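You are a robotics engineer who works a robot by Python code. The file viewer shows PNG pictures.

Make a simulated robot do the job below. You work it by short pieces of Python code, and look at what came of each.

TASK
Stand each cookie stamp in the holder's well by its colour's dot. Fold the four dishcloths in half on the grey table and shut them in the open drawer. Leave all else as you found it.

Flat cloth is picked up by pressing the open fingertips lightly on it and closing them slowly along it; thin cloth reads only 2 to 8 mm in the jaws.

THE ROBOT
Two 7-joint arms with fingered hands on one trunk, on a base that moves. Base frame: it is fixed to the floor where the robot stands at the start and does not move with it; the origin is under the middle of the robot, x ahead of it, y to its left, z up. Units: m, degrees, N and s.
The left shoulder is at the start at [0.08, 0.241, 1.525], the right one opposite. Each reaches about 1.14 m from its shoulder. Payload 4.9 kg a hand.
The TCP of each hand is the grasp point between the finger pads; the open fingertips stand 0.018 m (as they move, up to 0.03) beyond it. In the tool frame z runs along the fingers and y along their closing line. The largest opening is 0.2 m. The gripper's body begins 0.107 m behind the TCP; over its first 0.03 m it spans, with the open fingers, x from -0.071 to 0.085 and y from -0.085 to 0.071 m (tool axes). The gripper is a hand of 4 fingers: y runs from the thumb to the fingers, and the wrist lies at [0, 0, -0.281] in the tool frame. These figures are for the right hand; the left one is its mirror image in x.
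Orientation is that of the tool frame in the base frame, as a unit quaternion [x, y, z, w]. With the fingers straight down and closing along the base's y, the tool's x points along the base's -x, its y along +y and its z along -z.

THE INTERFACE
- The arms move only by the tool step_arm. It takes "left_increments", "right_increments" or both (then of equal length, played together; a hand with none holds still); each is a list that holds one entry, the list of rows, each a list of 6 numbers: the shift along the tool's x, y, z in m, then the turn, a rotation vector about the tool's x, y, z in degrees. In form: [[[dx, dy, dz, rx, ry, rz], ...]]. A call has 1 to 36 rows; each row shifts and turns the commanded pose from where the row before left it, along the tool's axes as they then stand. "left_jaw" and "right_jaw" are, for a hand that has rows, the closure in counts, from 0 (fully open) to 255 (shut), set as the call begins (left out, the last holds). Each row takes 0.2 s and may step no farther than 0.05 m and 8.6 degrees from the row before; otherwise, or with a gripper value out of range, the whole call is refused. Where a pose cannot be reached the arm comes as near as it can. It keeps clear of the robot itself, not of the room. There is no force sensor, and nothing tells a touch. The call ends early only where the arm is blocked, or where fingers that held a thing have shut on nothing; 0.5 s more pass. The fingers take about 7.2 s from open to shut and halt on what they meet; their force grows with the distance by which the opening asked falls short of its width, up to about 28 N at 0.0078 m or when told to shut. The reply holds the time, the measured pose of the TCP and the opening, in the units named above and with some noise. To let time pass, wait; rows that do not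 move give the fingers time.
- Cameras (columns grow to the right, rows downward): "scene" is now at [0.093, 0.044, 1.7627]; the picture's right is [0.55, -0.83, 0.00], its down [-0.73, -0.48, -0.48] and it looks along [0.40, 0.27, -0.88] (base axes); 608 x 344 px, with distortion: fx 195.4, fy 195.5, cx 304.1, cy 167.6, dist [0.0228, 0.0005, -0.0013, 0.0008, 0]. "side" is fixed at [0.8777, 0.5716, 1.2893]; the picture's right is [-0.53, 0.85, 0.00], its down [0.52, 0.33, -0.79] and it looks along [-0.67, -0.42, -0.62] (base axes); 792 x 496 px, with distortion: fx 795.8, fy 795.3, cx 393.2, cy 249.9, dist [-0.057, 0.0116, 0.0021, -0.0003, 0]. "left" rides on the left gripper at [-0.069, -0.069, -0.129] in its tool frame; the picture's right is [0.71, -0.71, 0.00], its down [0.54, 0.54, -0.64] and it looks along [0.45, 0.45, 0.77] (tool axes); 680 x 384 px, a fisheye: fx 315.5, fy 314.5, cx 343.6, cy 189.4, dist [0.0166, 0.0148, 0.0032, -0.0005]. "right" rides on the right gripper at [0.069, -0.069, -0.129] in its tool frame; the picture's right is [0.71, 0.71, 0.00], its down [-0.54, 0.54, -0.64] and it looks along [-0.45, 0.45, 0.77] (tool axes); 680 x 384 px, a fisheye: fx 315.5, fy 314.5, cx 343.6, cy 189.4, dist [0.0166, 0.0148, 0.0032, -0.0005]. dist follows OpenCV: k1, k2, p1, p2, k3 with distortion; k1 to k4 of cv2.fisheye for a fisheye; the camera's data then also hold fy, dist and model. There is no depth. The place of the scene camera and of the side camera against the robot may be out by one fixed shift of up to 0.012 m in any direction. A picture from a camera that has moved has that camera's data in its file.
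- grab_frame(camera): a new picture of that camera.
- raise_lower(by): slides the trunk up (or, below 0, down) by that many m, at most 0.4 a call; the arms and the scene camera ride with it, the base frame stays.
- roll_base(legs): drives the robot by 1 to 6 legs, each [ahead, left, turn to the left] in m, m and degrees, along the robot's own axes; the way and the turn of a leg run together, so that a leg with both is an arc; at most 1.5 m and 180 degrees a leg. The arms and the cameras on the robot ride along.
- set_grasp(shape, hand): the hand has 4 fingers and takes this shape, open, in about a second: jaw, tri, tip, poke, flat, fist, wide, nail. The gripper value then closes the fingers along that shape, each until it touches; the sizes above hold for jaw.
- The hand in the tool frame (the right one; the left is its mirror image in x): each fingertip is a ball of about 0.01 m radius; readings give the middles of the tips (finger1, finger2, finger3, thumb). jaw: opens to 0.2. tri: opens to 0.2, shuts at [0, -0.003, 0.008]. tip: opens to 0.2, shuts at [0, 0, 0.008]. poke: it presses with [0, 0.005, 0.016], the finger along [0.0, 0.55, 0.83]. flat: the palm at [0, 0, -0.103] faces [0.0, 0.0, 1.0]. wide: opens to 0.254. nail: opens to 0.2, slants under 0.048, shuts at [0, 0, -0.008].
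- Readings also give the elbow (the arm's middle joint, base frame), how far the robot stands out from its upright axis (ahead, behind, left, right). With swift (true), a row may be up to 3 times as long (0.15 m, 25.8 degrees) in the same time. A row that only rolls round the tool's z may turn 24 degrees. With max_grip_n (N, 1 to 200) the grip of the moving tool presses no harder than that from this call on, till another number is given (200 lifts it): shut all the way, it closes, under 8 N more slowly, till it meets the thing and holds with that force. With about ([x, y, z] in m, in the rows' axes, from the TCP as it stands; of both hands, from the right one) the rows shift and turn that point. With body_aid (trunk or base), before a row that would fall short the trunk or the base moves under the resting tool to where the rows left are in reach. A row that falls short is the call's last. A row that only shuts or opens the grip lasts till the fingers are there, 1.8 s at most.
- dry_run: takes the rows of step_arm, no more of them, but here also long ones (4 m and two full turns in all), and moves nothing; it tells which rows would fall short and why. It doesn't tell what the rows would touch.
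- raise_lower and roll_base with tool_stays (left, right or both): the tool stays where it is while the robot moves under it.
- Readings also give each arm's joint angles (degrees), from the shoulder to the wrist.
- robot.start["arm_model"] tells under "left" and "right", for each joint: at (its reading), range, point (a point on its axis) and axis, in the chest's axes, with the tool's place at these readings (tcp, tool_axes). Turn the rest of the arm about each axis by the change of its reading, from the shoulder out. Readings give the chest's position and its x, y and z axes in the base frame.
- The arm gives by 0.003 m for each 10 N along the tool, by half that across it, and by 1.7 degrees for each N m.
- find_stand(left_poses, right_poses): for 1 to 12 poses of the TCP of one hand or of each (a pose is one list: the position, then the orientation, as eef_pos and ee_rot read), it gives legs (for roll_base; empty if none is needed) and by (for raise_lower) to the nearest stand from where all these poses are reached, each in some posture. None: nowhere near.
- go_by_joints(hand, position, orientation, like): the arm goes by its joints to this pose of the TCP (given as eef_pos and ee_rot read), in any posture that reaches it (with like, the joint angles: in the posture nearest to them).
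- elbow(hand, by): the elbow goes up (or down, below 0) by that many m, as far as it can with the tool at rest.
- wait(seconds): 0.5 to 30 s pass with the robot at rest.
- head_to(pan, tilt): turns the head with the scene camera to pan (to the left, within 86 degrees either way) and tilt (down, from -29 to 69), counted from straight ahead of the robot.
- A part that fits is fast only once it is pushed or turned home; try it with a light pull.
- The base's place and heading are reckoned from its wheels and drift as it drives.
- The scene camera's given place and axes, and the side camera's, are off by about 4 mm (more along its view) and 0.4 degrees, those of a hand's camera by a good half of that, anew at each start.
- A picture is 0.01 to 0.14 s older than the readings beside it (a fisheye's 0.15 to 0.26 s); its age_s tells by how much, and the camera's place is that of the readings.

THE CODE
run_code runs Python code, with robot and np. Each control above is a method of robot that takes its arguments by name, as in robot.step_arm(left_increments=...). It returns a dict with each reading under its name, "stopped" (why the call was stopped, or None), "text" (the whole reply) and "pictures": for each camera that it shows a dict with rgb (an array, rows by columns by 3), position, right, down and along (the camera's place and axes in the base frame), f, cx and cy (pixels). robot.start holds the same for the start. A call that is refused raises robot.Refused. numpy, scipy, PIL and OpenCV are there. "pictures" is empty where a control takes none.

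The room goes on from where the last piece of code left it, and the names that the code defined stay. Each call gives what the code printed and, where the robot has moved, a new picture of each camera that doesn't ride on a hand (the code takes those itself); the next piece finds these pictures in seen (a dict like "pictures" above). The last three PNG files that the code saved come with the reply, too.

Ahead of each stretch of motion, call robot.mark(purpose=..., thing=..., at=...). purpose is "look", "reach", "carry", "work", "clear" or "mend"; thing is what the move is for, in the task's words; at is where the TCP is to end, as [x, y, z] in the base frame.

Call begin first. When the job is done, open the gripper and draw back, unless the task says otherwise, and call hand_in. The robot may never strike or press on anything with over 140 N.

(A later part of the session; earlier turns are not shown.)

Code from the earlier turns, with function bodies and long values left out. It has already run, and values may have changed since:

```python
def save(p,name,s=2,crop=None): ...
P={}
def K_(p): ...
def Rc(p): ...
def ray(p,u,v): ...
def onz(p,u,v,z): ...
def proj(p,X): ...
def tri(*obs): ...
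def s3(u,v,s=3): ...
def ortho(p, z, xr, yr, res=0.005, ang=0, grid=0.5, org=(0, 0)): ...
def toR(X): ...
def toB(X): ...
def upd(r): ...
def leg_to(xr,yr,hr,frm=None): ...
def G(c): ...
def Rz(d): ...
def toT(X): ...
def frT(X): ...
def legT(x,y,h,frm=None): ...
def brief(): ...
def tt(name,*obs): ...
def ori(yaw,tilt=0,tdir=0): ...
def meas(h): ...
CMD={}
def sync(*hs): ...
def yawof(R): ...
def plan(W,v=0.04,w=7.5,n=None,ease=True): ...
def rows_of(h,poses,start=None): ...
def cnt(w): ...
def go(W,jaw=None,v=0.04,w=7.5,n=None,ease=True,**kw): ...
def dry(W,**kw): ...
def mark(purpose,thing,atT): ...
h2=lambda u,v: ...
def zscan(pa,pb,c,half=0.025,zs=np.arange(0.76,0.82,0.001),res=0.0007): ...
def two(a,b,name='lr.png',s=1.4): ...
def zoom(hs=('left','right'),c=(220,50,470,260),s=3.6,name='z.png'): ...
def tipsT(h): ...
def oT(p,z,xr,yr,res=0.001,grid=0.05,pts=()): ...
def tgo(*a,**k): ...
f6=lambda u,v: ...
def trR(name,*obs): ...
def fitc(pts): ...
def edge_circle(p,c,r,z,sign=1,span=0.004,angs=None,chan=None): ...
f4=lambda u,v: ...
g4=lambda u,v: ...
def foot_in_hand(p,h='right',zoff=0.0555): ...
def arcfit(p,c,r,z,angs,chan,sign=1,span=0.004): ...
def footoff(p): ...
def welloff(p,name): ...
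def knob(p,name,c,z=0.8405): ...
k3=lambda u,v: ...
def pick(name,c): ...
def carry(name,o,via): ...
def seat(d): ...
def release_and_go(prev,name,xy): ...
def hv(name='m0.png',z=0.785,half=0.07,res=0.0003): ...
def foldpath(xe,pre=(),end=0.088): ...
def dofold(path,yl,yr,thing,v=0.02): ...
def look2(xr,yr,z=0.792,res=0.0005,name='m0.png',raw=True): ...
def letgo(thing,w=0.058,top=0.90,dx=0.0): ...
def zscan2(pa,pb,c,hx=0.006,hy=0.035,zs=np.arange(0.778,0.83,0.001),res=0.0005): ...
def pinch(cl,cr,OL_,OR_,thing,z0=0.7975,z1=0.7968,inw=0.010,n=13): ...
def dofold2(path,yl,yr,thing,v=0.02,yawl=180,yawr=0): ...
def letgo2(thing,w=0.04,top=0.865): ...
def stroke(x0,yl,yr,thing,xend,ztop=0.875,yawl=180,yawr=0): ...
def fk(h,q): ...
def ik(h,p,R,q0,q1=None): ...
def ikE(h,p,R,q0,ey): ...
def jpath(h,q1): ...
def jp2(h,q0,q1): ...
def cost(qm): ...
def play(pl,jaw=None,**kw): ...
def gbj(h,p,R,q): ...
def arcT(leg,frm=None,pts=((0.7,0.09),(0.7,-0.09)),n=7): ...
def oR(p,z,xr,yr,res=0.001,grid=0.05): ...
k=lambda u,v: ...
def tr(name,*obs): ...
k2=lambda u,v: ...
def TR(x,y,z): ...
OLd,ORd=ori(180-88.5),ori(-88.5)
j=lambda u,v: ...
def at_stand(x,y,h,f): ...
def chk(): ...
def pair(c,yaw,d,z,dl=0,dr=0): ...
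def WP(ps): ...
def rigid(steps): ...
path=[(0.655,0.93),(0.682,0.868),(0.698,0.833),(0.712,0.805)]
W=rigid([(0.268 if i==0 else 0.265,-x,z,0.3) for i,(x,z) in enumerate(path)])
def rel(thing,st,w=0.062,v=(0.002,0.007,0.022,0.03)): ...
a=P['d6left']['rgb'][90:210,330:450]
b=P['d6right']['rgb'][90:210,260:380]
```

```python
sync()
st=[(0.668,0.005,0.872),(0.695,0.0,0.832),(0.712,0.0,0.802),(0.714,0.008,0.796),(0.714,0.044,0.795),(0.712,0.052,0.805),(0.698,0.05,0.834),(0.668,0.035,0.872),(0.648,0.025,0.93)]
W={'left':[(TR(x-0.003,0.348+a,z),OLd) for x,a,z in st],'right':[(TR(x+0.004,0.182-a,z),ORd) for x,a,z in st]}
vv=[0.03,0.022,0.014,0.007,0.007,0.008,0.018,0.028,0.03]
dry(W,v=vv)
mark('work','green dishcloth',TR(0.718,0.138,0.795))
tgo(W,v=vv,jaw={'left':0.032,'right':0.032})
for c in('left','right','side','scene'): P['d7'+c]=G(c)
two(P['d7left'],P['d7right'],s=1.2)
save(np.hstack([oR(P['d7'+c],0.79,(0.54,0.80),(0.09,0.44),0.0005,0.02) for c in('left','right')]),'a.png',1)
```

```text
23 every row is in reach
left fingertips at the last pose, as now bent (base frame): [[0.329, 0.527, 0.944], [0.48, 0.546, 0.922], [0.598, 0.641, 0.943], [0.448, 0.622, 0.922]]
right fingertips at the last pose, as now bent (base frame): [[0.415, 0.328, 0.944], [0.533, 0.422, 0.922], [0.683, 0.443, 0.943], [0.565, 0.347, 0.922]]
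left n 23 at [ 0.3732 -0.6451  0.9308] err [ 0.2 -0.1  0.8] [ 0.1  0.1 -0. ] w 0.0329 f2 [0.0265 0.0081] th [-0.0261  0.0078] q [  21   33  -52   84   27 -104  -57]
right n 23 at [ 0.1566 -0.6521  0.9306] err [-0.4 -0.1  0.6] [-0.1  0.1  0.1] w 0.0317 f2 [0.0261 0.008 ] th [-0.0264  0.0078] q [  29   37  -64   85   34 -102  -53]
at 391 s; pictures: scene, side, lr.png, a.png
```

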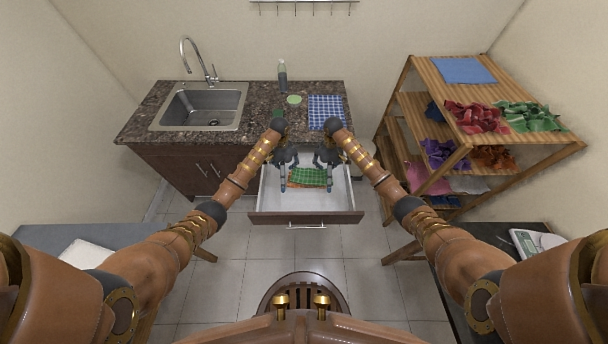

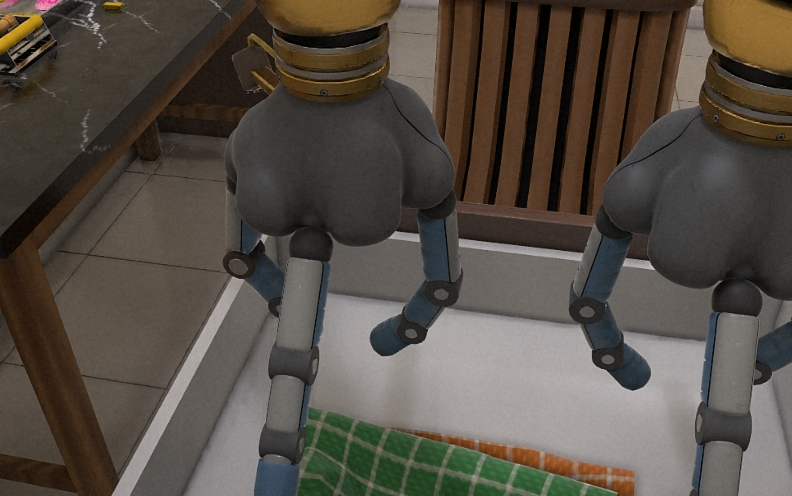

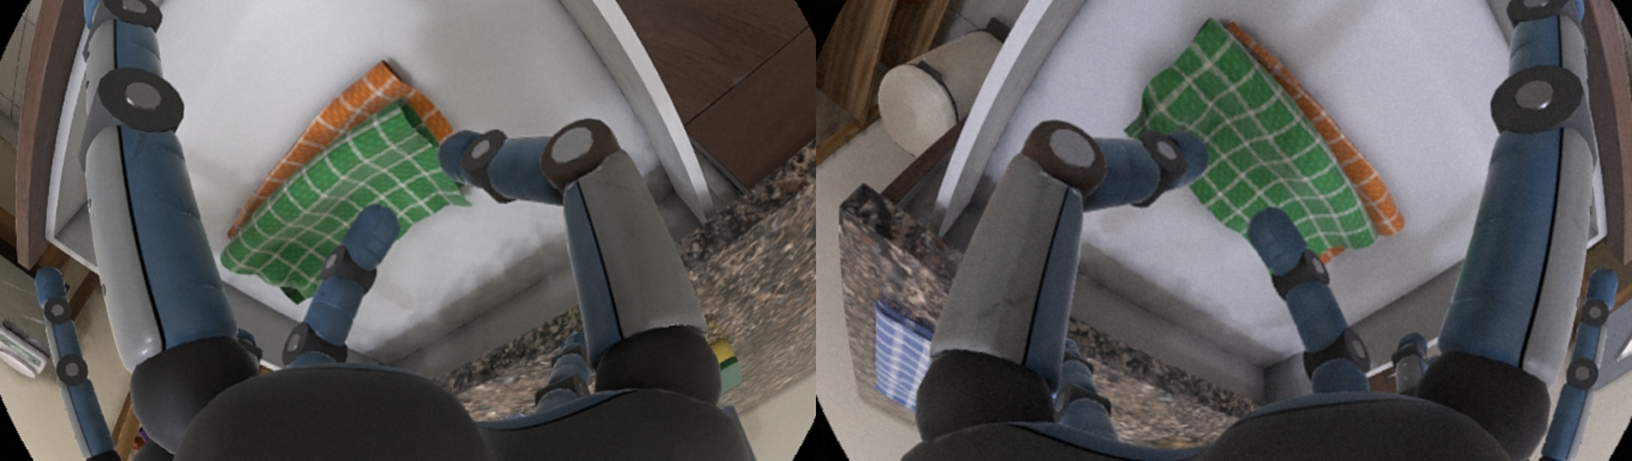

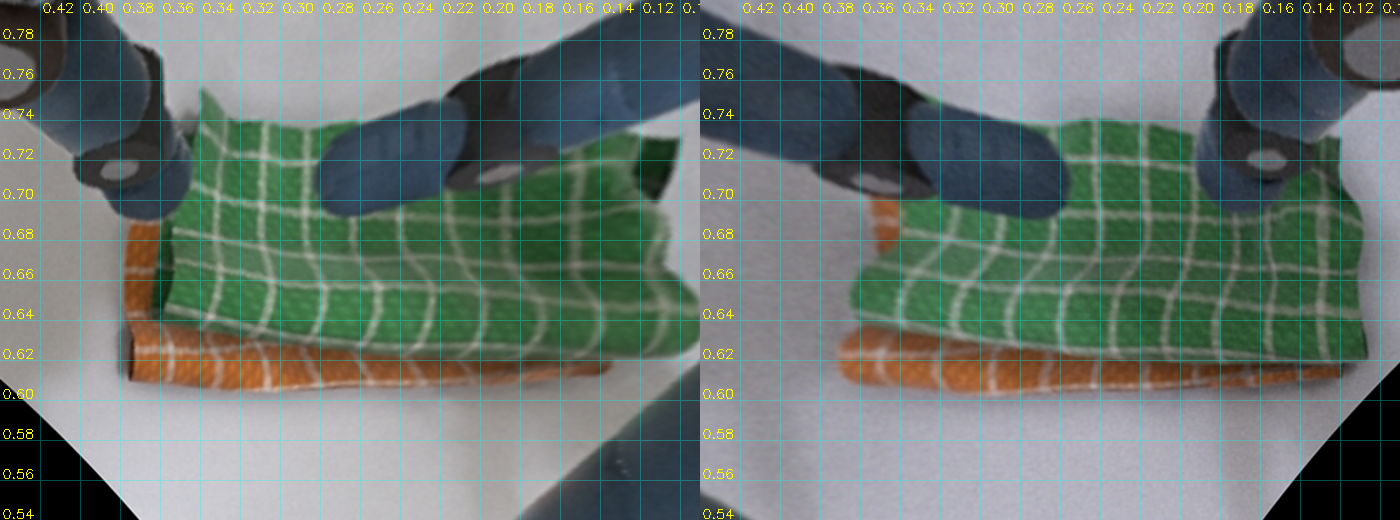

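```python
lg=legT(0.52,0.58,1.5); print(lg); print(arcT(lg,pts=((0.855,0.1),(0.855,-0.12),(0.54,-0.12)),n=9))
```

```text
[-0.19513937994137323, 0.6298936722209245, 90.0]
[[  0.26   0.05 -88.5    0.38  -0.8    0.16  -0.81   0.15  -0.5 ]
 [  0.33   0.08 -77.25   0.62  -0.73   0.4   -0.78   0.33  -0.47]
 [  0.4    0.13 -66.     0.84  -0.61   0.64  -0.7    0.51  -0.41]
 [  0.46   0.19 -54.75   1.03  -0.45   0.85  -0.58   0.67  -0.32]
 [  0.5    0.26 -43.5    1.19  -0.26   1.04  -0.42   0.81  -0.2 ]
 [  0.53   0.34 -32.25   1.3   -0.04   1.19  -0.22   0.92  -0.05]
 [  0.54   0.42 -21.     1.38   0.2    1.3   -0.     1.     0.11]
 [  0.54   0.5   -9.75   1.4    0.45   1.36   0.24   1.05   0.29]
 [  0.52   0.58   1.5    1.37   0.7    1.38   0.48   1.06   0.47]]
at 391 s; pictures: none, as the robot has not moved
```

```python
mark('reach','yellow dishcloth',[1.22,0.48,0.93])
r=upd(robot.roll_base(legs=[lg])); sync(); brief()
look2((1.04,1.52),(0.38,0.78),z=0.787,res=0.0006)
```

```text
left T [1.2169 0.6885 0.9306] w 0.0329 tip q [20.8, 33.4, -52.2, 83.9, 26.7, -104.0, -57.0] elbT [0.86 0.89 1.15]
right T [1.2206 0.4717 0.9298] w 0.0317 tip q [29.3, 37.4, -63.7, 85.3, 33.5, -101.5, -53.3] elbT [0.87 0.24 1.16]
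base T [0.522 0.583] 0.9 chest z 1.5079 t 395.8
at 396 s; pictures: scene, side, m0.png, lr.png
```

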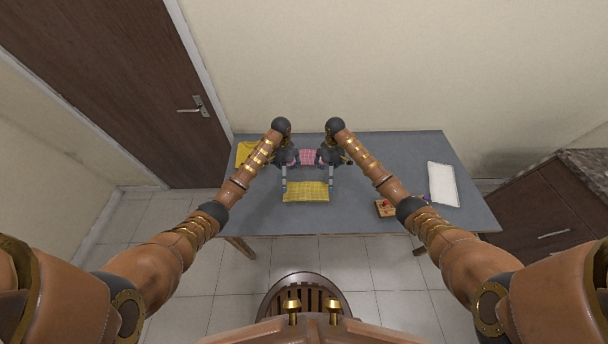

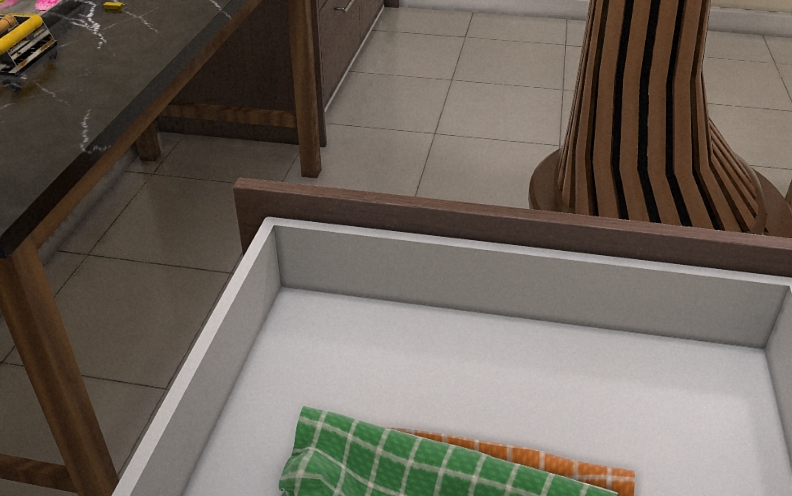

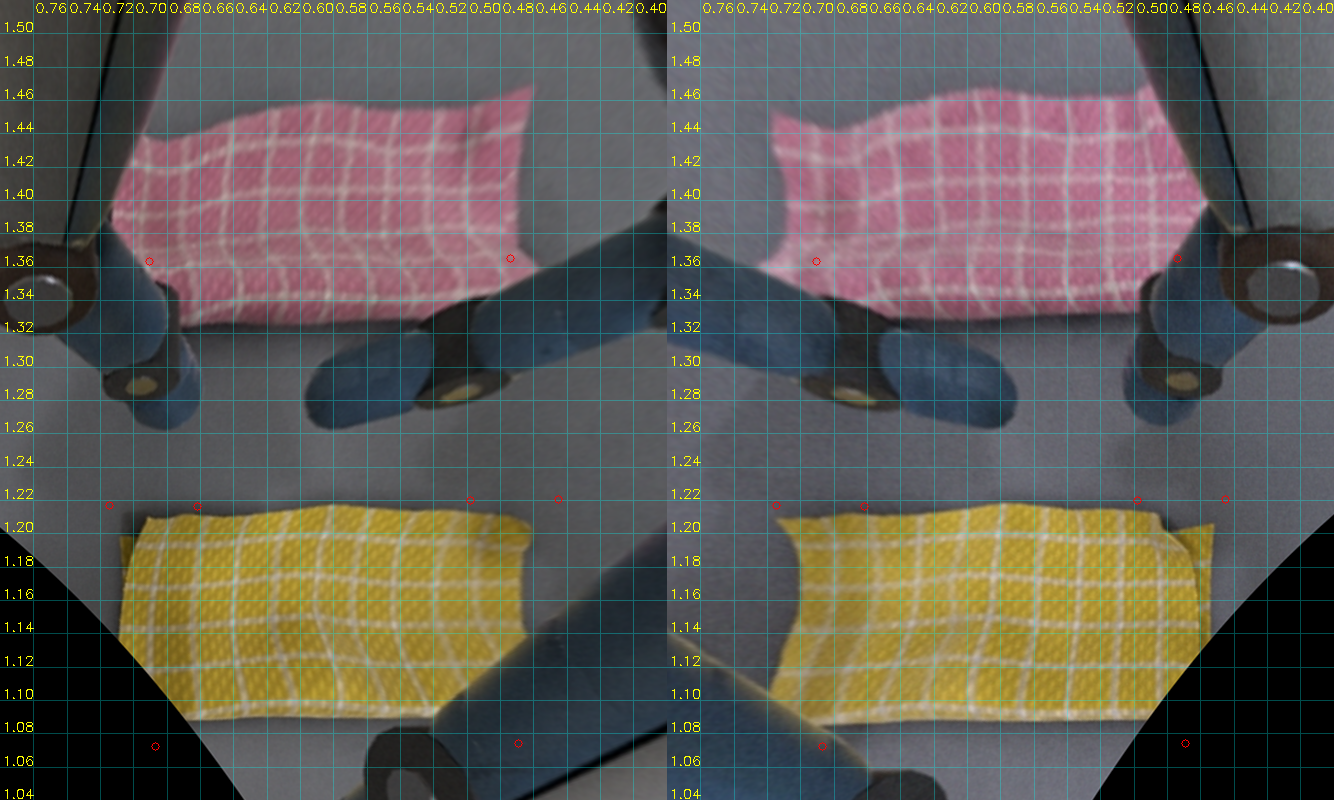

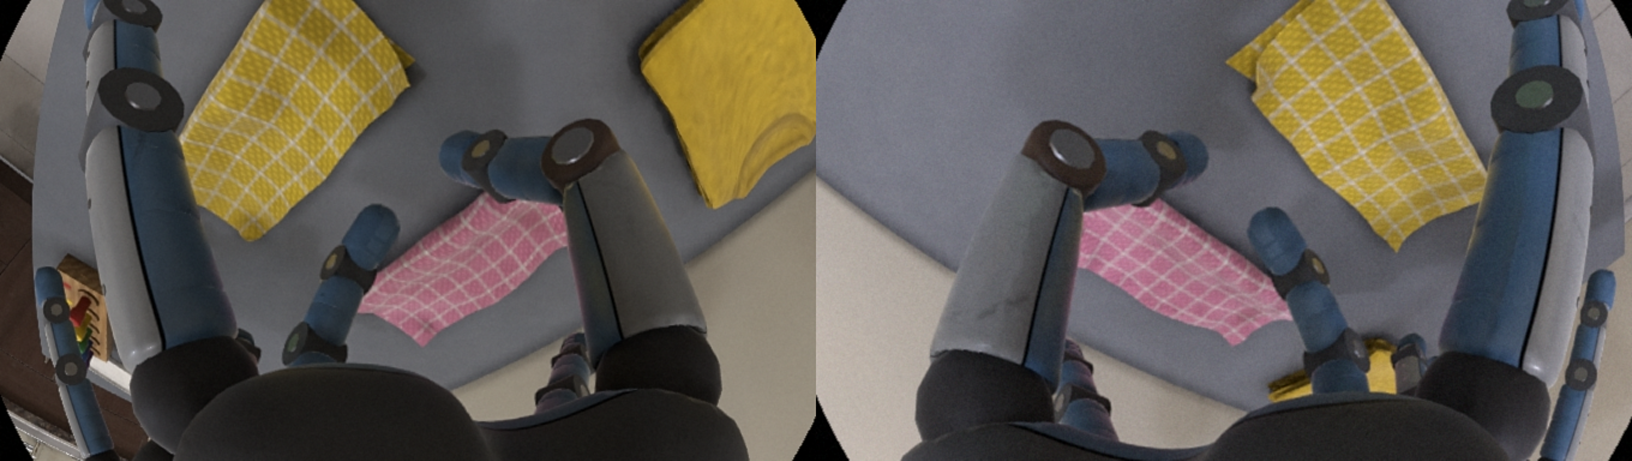

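```python
OLy,ORy=ori(181.5),ori(1.5,2.2,-88.5)
W={'left':[([1.187,0.679,0.85],OLy),([1.183,0.678,0.812],OLy),([1.183,0.678,0.7965],OLy)],'right':[([1.192,0.479,0.85],ORy),([1.189,0.481,0.812],ORy),([1.189,0.481,0.7962],ORy)]}
mark('reach','yellow dishcloth',W['right'][-1][0])
tgo(W,v=[0.025,0.015,0.006],jaw={'left':0.062,'right':0.063})
look2((1.06,1.30),(0.40,0.76),z=0.785,res=0.0005,raw=False)
pa,pb=P['last_left'],P['last_right']
save(np.hstack([pa['rgb'][0:300,160:450],pb['rgb'][0:300,230:520]]),'a.png',2.7)
```

```text
left n 11 at [1.1831 0.6787 0.7993] err [0.1 0.7 2.8] [-0.5 -0.2  0.3] w 0.0634 f2 [0.0397 0.0068] th [-0.0391  0.0079] q [ 20  26 -54  74  21 -90 -58]
right n 11 at [1.1886 0.481  0.7998] err [-0.4  0.   3.6] [-0.5 -0.  -0.3] w 0.0634 f2 [0.0427 0.0079] th [-0.0397  0.0075] q [ 30  30 -66  75  28 -88 -58]
at 398 s; pictures: scene, side, m0.png, a.png
```

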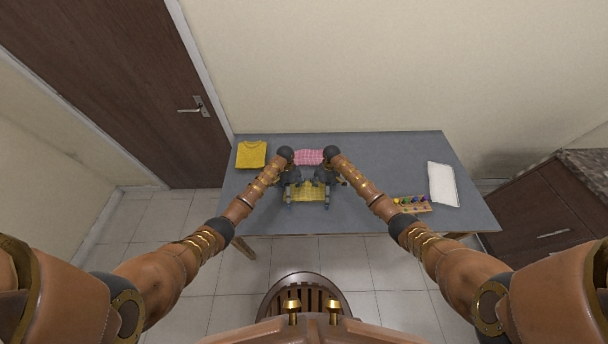

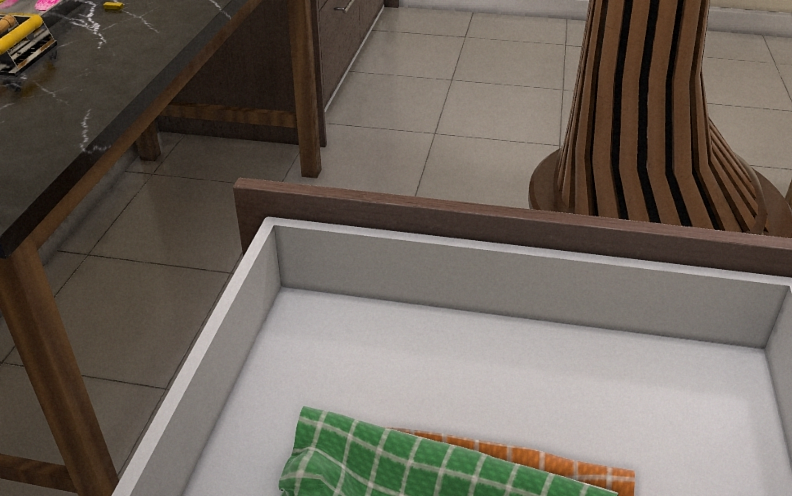

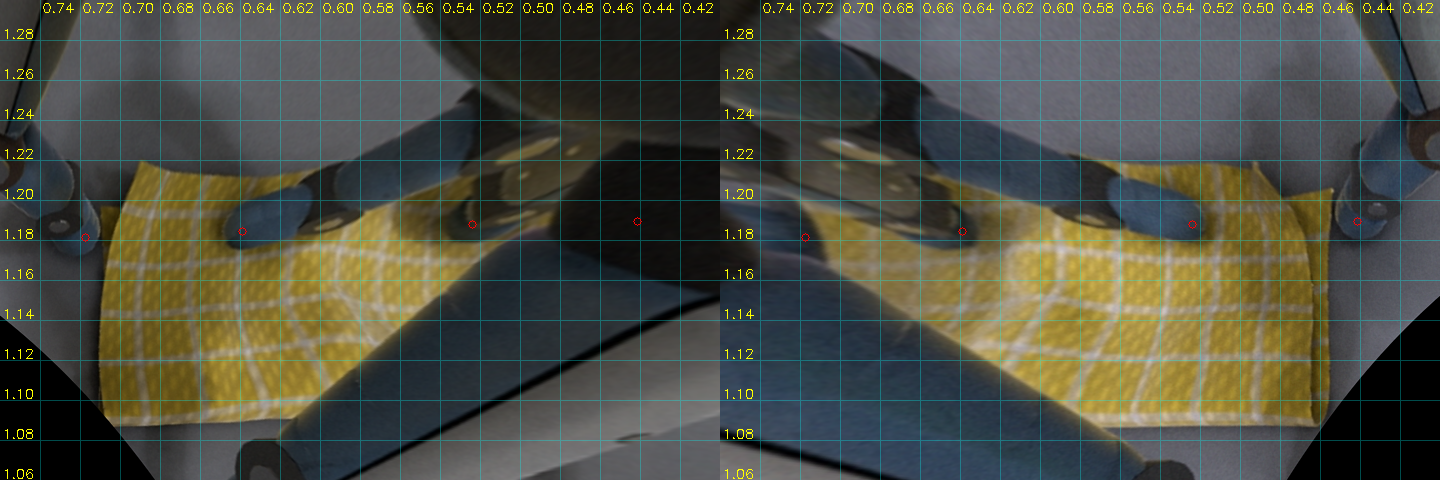

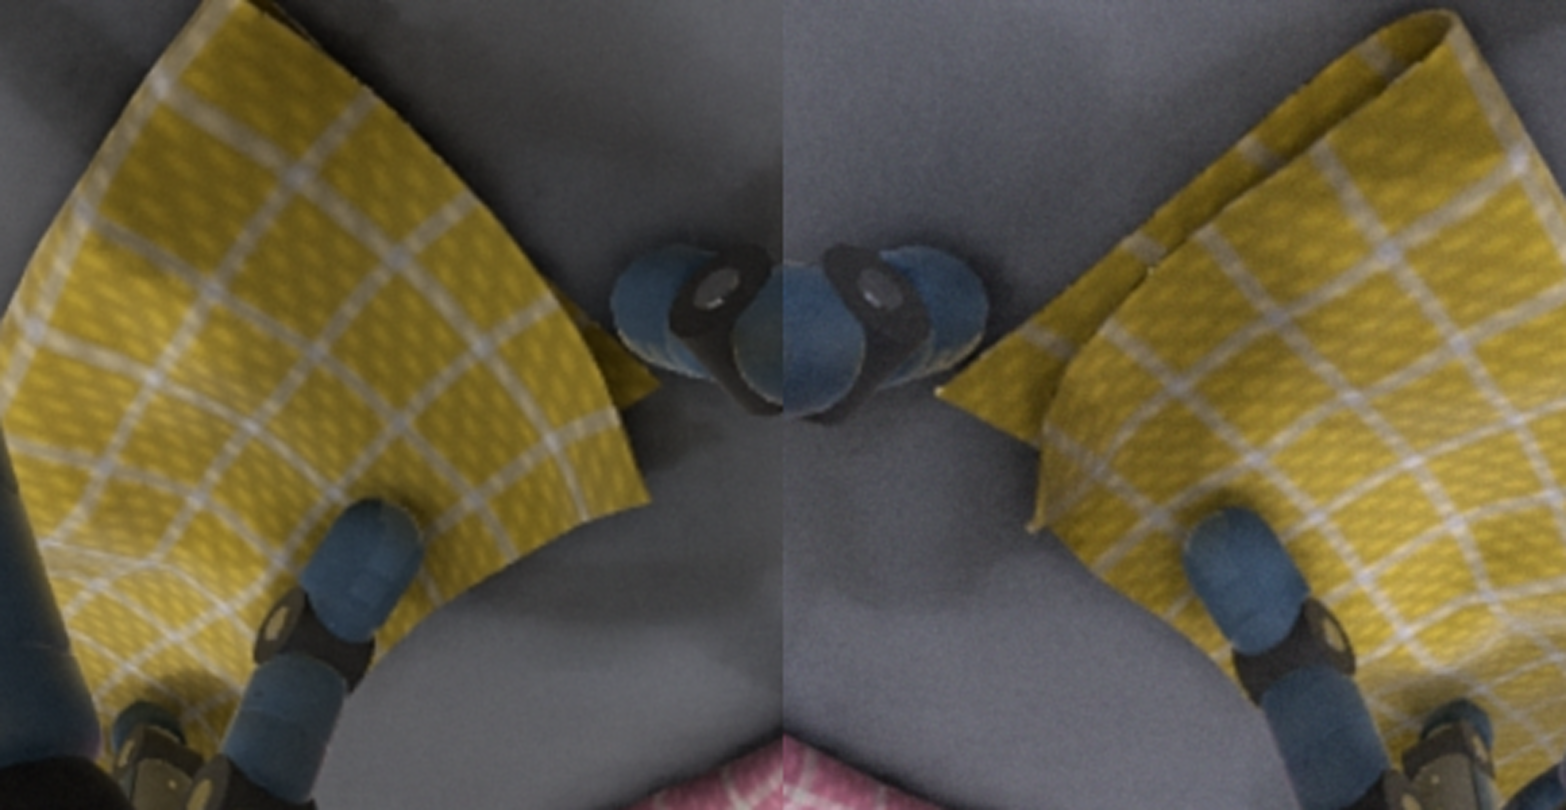

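```python
mark('work','yellow dishcloth',[1.189,0.488,0.795])
tgo({'left':[([1.183,0.670,0.7952],OLy)],'right':[([1.189,0.488,0.7946],ORy)]},n=14,ease=False,jaw={'left':0,'right':0})
def zz(name='a.png'):
    pa=G('left'); pb=G('right'); P['last_left'],P['last_right']=pa,pb
    save(np.hstack([pa['rgb'][0:300,160:450],pb['rgb'][0:300,230:520]]),name,2.7)
zz()
```

```text
left n 14 at [1.1836 0.6703 0.7983] err [0.6 0.3 3.1] [-0.4 -0.3 -0.2] w 0.0158 f2 [0.0302 0.0063] th [ 0.017  -0.0016] q [ 19  27 -54  74  22 -89 -58]
right n 14 at [1.1882 0.4877 0.7978] err [-0.8 -0.3  3.2] [ 0.1  0.1 -0.2] w 0.012 f2 [0.0243 0.0064] th [0.0067 0.0019] q [ 29  30 -66  75  29 -87 -58]
at 405 s; pictures: scene, side, a.png
```

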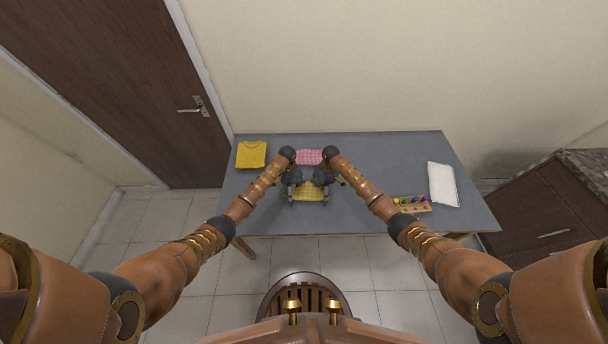

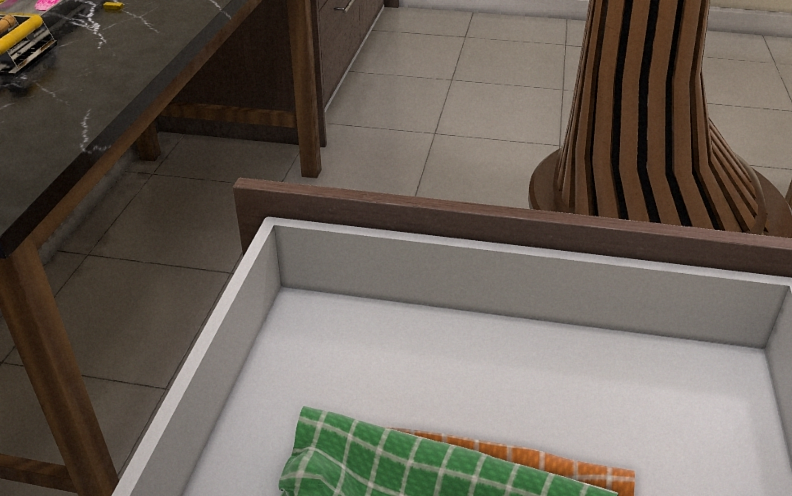

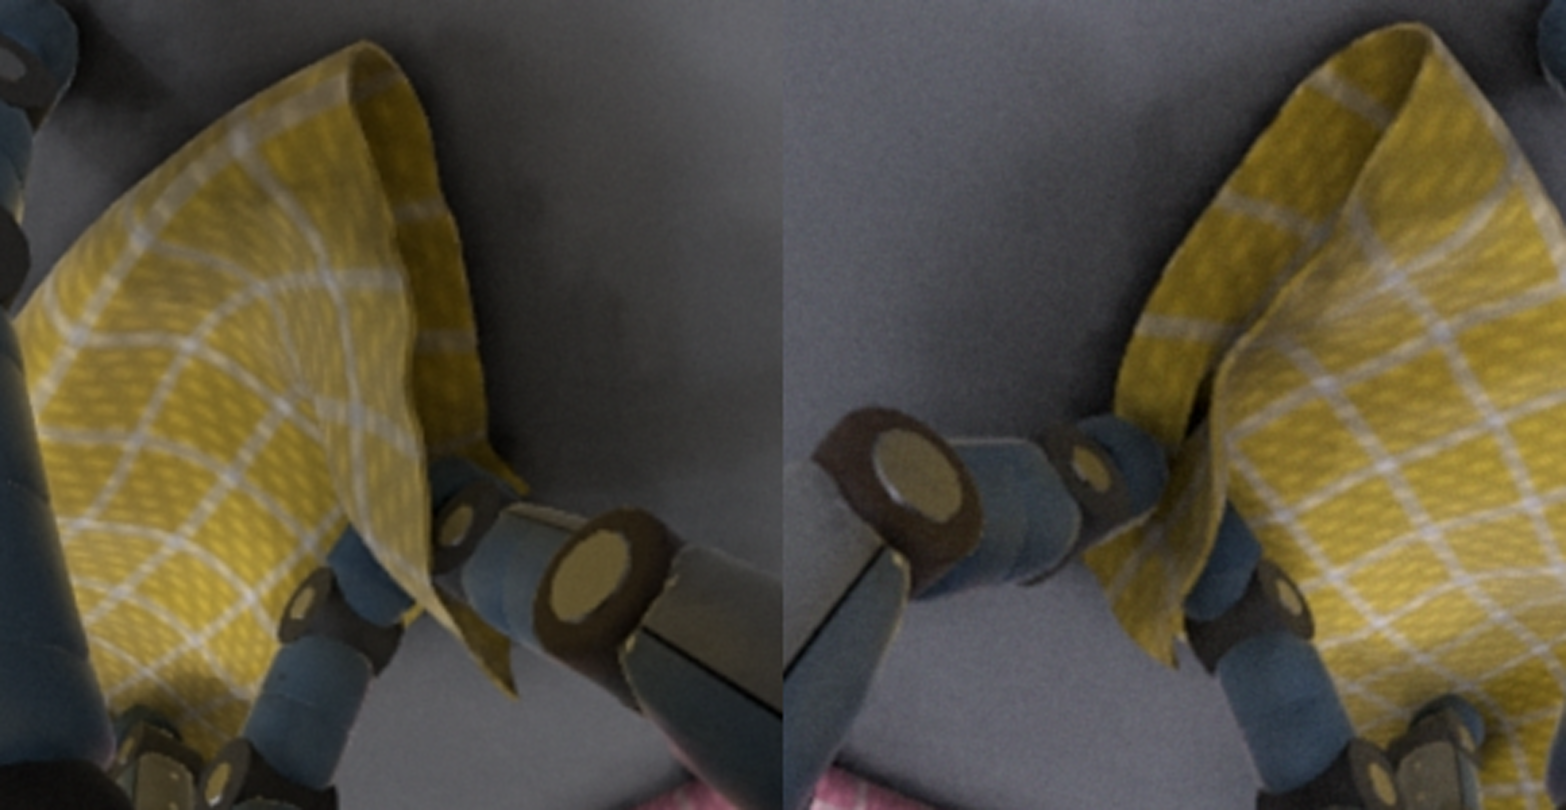

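```python
mark('carry','yellow dishcloth',[1.181,0.487,0.84])
tgo({'left':[([1.182,0.671,0.815],OLy),([1.175,0.671,0.84],OLy)],'right':[([1.188,0.487,0.815],ORy),([1.181,0.487,0.84],ORy)]},v=[0.01,0.015])
zz()
```

```text
left n 6 at [1.1757 0.6715 0.8391] err [ 0.7  0.5 -0.9] [-0.1 -0.1  0. ] w 0.0156 f2 [0.0302 0.0063] th [ 0.017  -0.0016] q [ 21  26 -54  81  21 -96 -57]
right n 6 at [1.1811 0.4881 0.8407] err [0.1 1.1 0.7] [-0.1  0.2 -0.2] w 0.0115 f2 [0.0243 0.0064] th [0.0049 0.0019] q [ 32  30 -67  82  29 -93 -56]
at 407 s; pictures: scene, side, a.png
```

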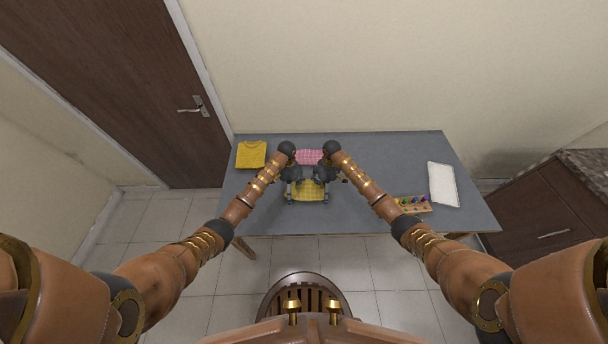

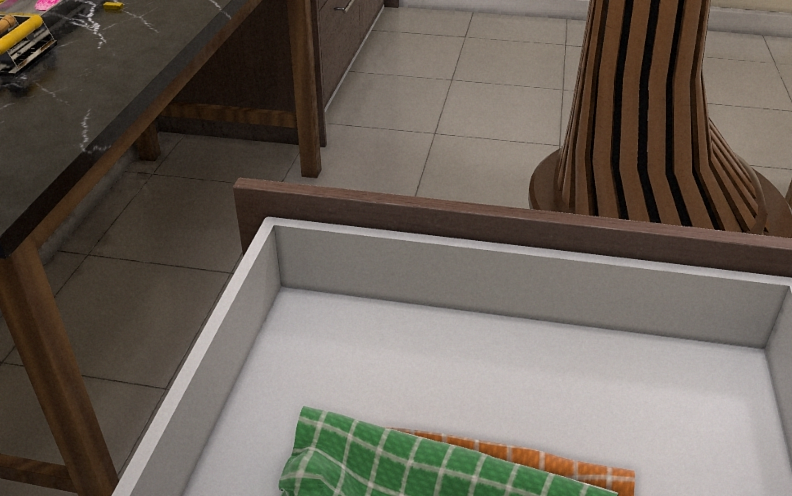

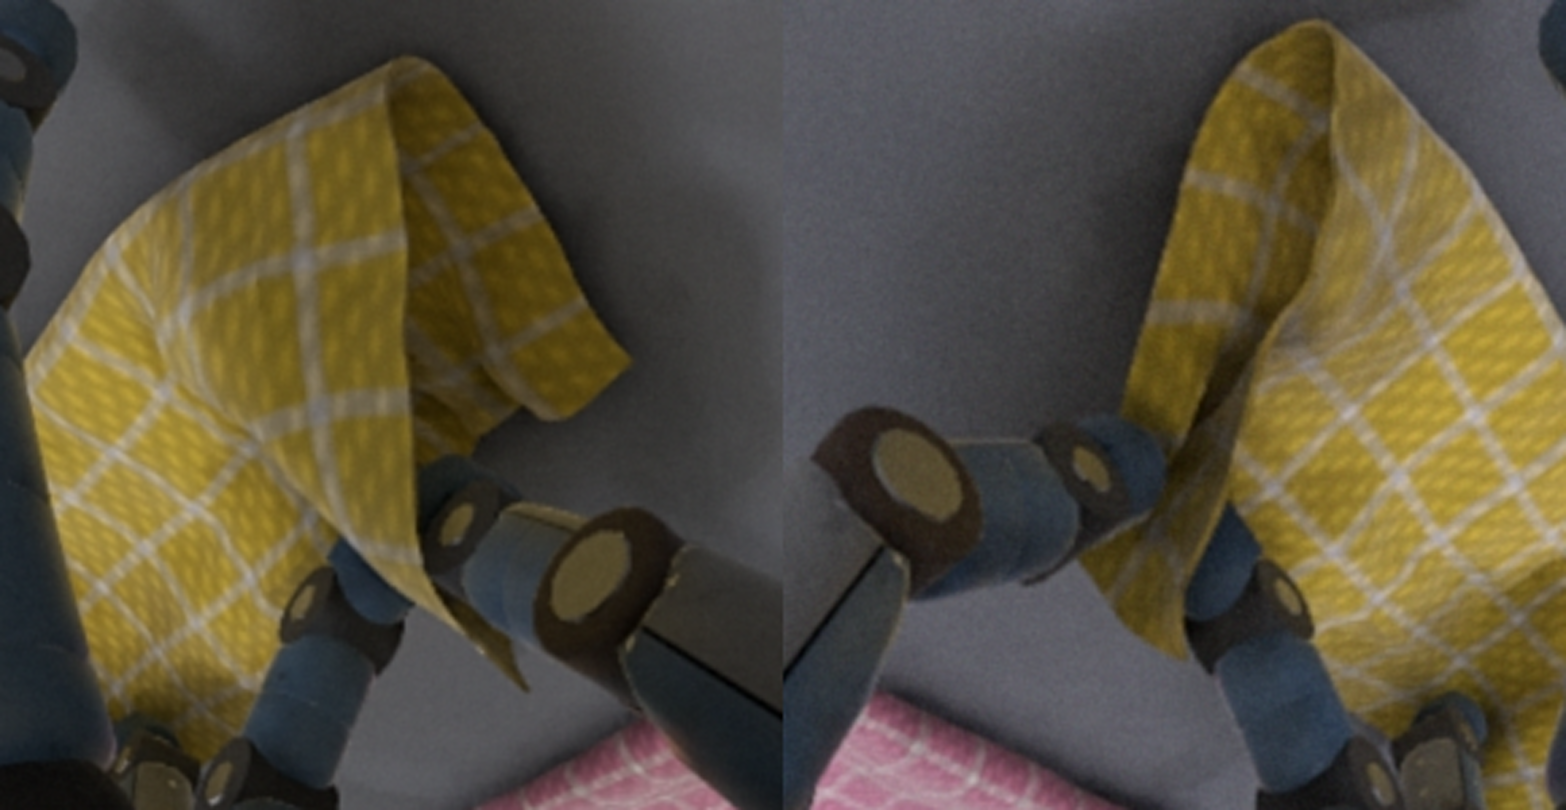

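```python
OLy2=ori(181.5,2.5,91.5)
mark('mend','yellow dishcloth',[1.183,0.688,0.833])
tgo({'left':[([1.180,0.677,0.809],OLy)],'right':[([1.187,0.487,0.808],ORy)]},v=0.012)
tgo({'left':[([1.180,0.684,0.815],OLy),([1.182,0.692,0.836],OLy2)]},v=[0.0025,0.007],jaw={'left':0.063})
look2((1.06,1.30),(0.40,0.76),z=0.785,res=0.0005,raw=False)
save(P['last_left'],'a.png',3.2,(120,0,450,330))
```

```text
left n 5 at [1.1808 0.6771 0.8083] err [ 0.8  0.1 -0.7] [-0.1 -0.1  0.1] w 0.0156 f2 [0.0302 0.0063] th [ 0.017  -0.0016] q [ 20  26 -54  76  21 -92 -58]
right n 5 at [1.1867 0.4886 0.8087] err [-0.3  1.6  0.7] [-0.1  0.2 -0.2] w 0.0115 f2 [0.0243 0.0064] th [0.0049 0.0019] q [ 30  30 -67  77  29 -89 -57]
left n 9 at [1.1825 0.6925 0.8353] err [ 0.5  0.5 -0.7] [-0.  -0.1  0.1] w 0.0622 f2 [0.0401 0.0079] th [-0.0413  0.0081] q [ 24  26 -54  81  23 -94 -60]
at 411 s; pictures: scene, side, m0.png, a.png
```

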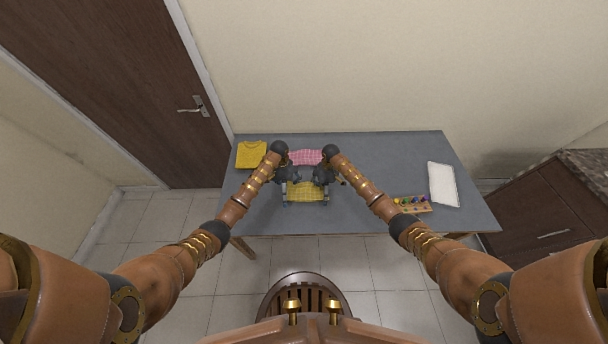

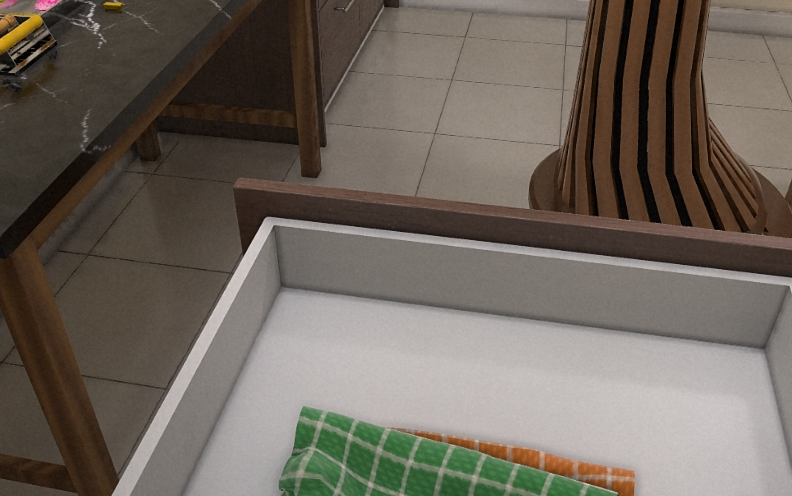

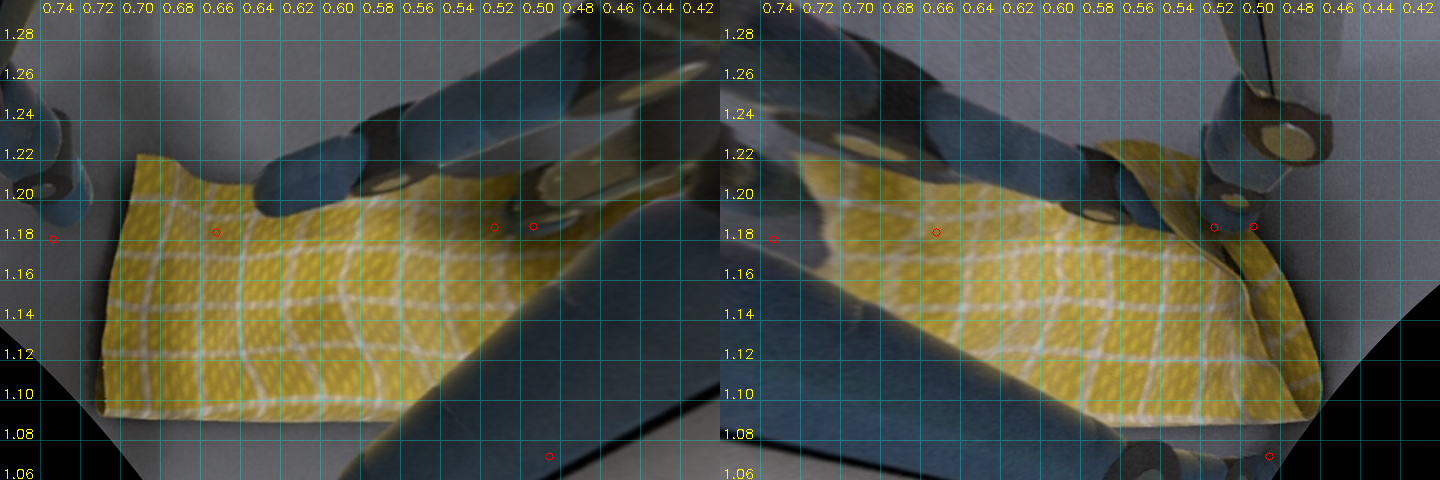

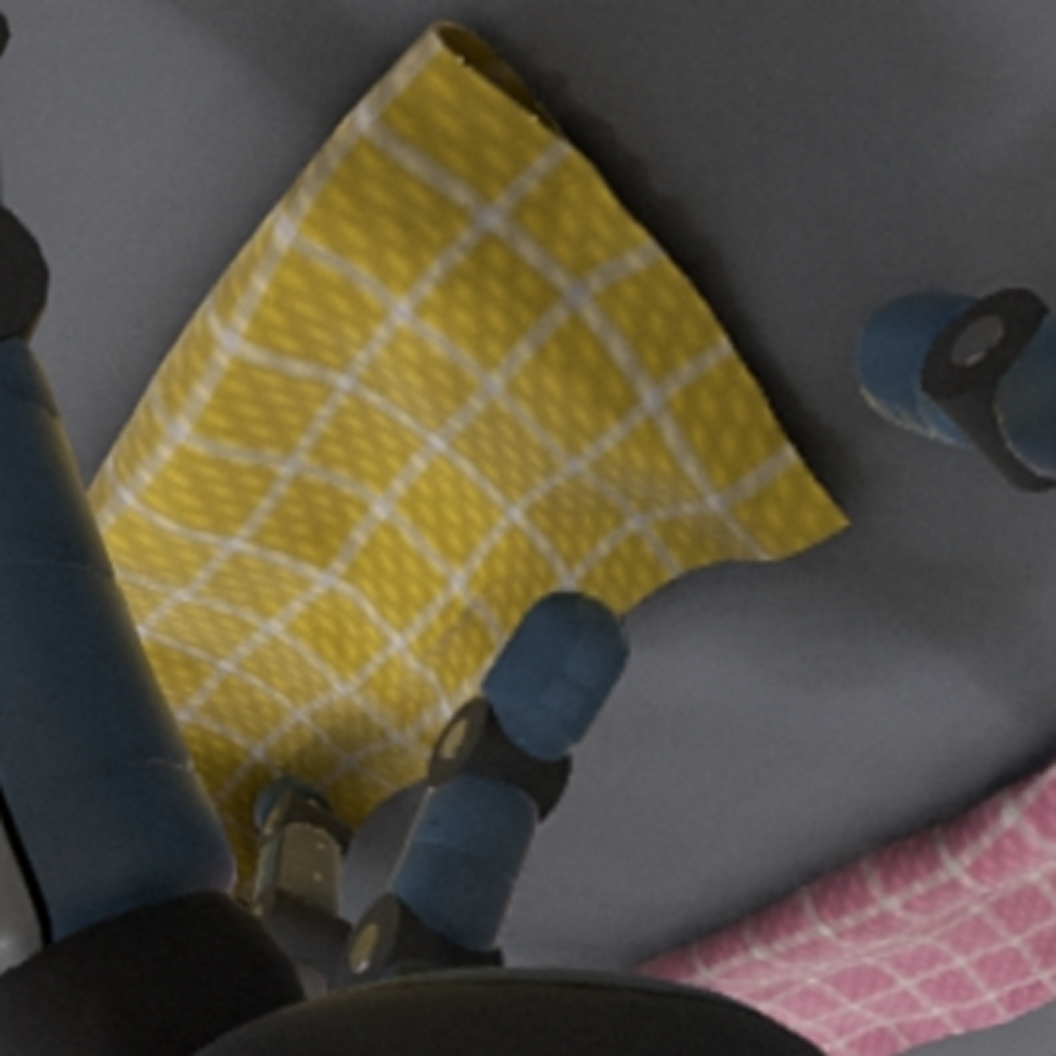

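```python
mark('mend','yellow dishcloth',[1.184,0.667,0.795])
tgo({'left':[([1.183,0.676,0.814],OLy2),([1.183,0.674,0.7968],OLy2)]},v=[0.012,0.006])
tgo({'left':[([1.183,0.667,0.7952],OLy2)]},n=14,ease=False,jaw={'left':0})
zz()
```

```text
left n 7 at [1.1841 0.6751 0.7997] err [1.1 1.1 2.9] [ 0.7 -0.1  0.3] w 0.0638 f2 [0.0401 0.0079] th [-0.0403  0.0074] q [ 21  26 -54  74  22 -89 -59]
left n 14 at [1.1855 0.6709 0.8002] err [2.5 3.9 5. ] [ 0.5 -0.2  0.3] w 0.0 f2 [0.0129 0.0087] th [-0.0059  0.0092] q [ 20  27 -54  74  23 -89 -58]
at 420 s; pictures: scene, side, a.png
```

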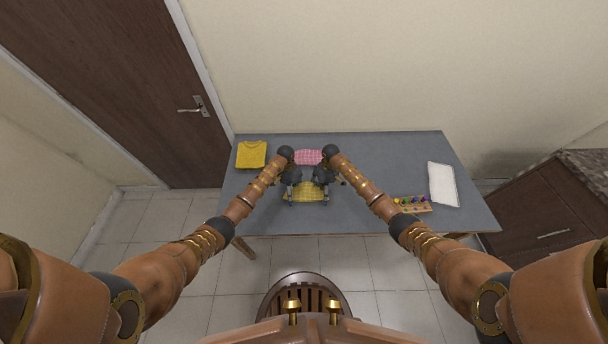

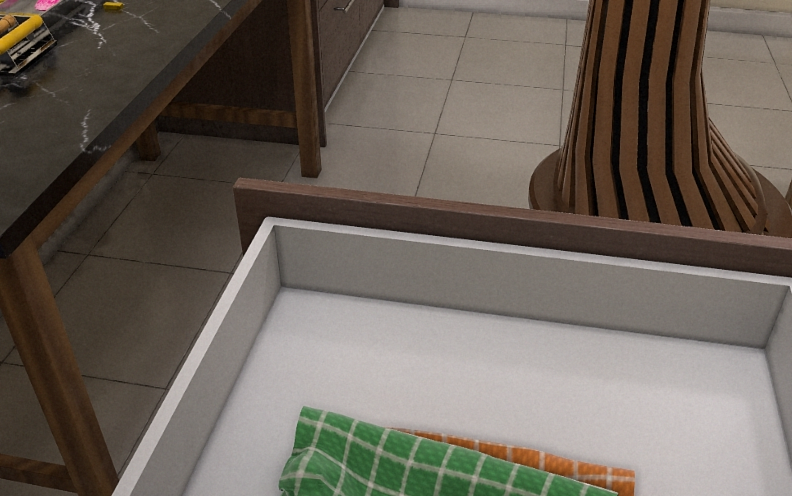

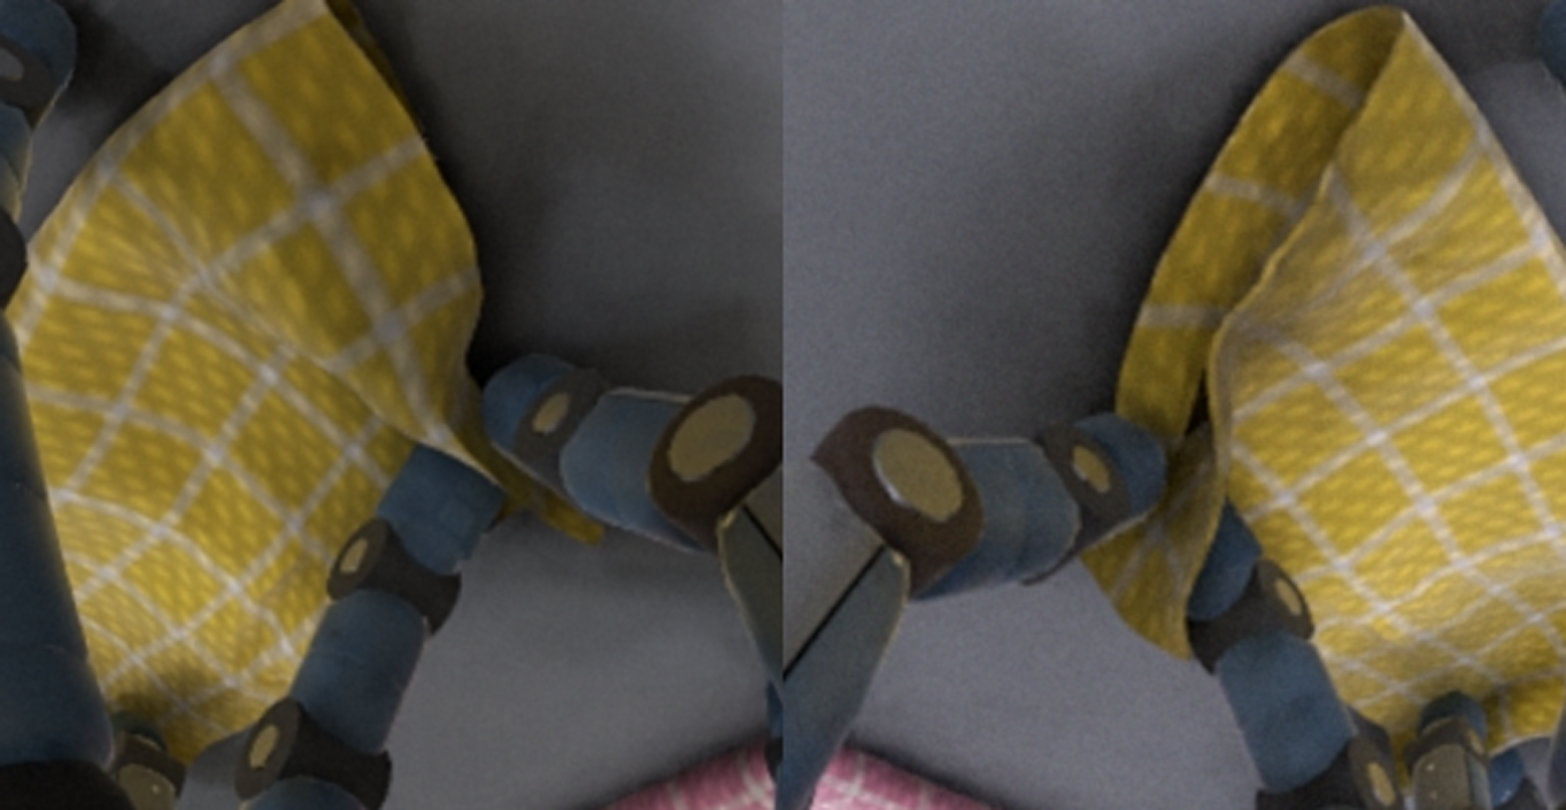

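```python
mark('carry','yellow dishcloth',[1.181,0.487,0.845])
tgo({'left':[([1.183,0.671,0.815],OLy2),([1.176,0.673,0.845],OLy2)],'right':[([1.187,0.487,0.818],ORy),([1.181,0.487,0.845],ORy)]},v=[0.01,0.015])
zz()
```

```text
left n 6 at [1.1766 0.6732 0.8454] err [0.6 0.2 0.4] [ 0.2 -0.2  0.1] w 0.0 f2 [0.0129 0.0087] th [-0.0059  0.0092] q [ 23  25 -54  82  22 -96 -58]
right n 6 at [1.1809 0.4879 0.8457] err [-0.1  0.9  0.7] [-0.1  0.2 -0.2] w 0.0115 f2 [0.0243 0.0064] th [0.0049 0.0019] q [ 32  30 -67  83  29 -94 -56]
at 422 s; pictures: scene, side, a.png
```

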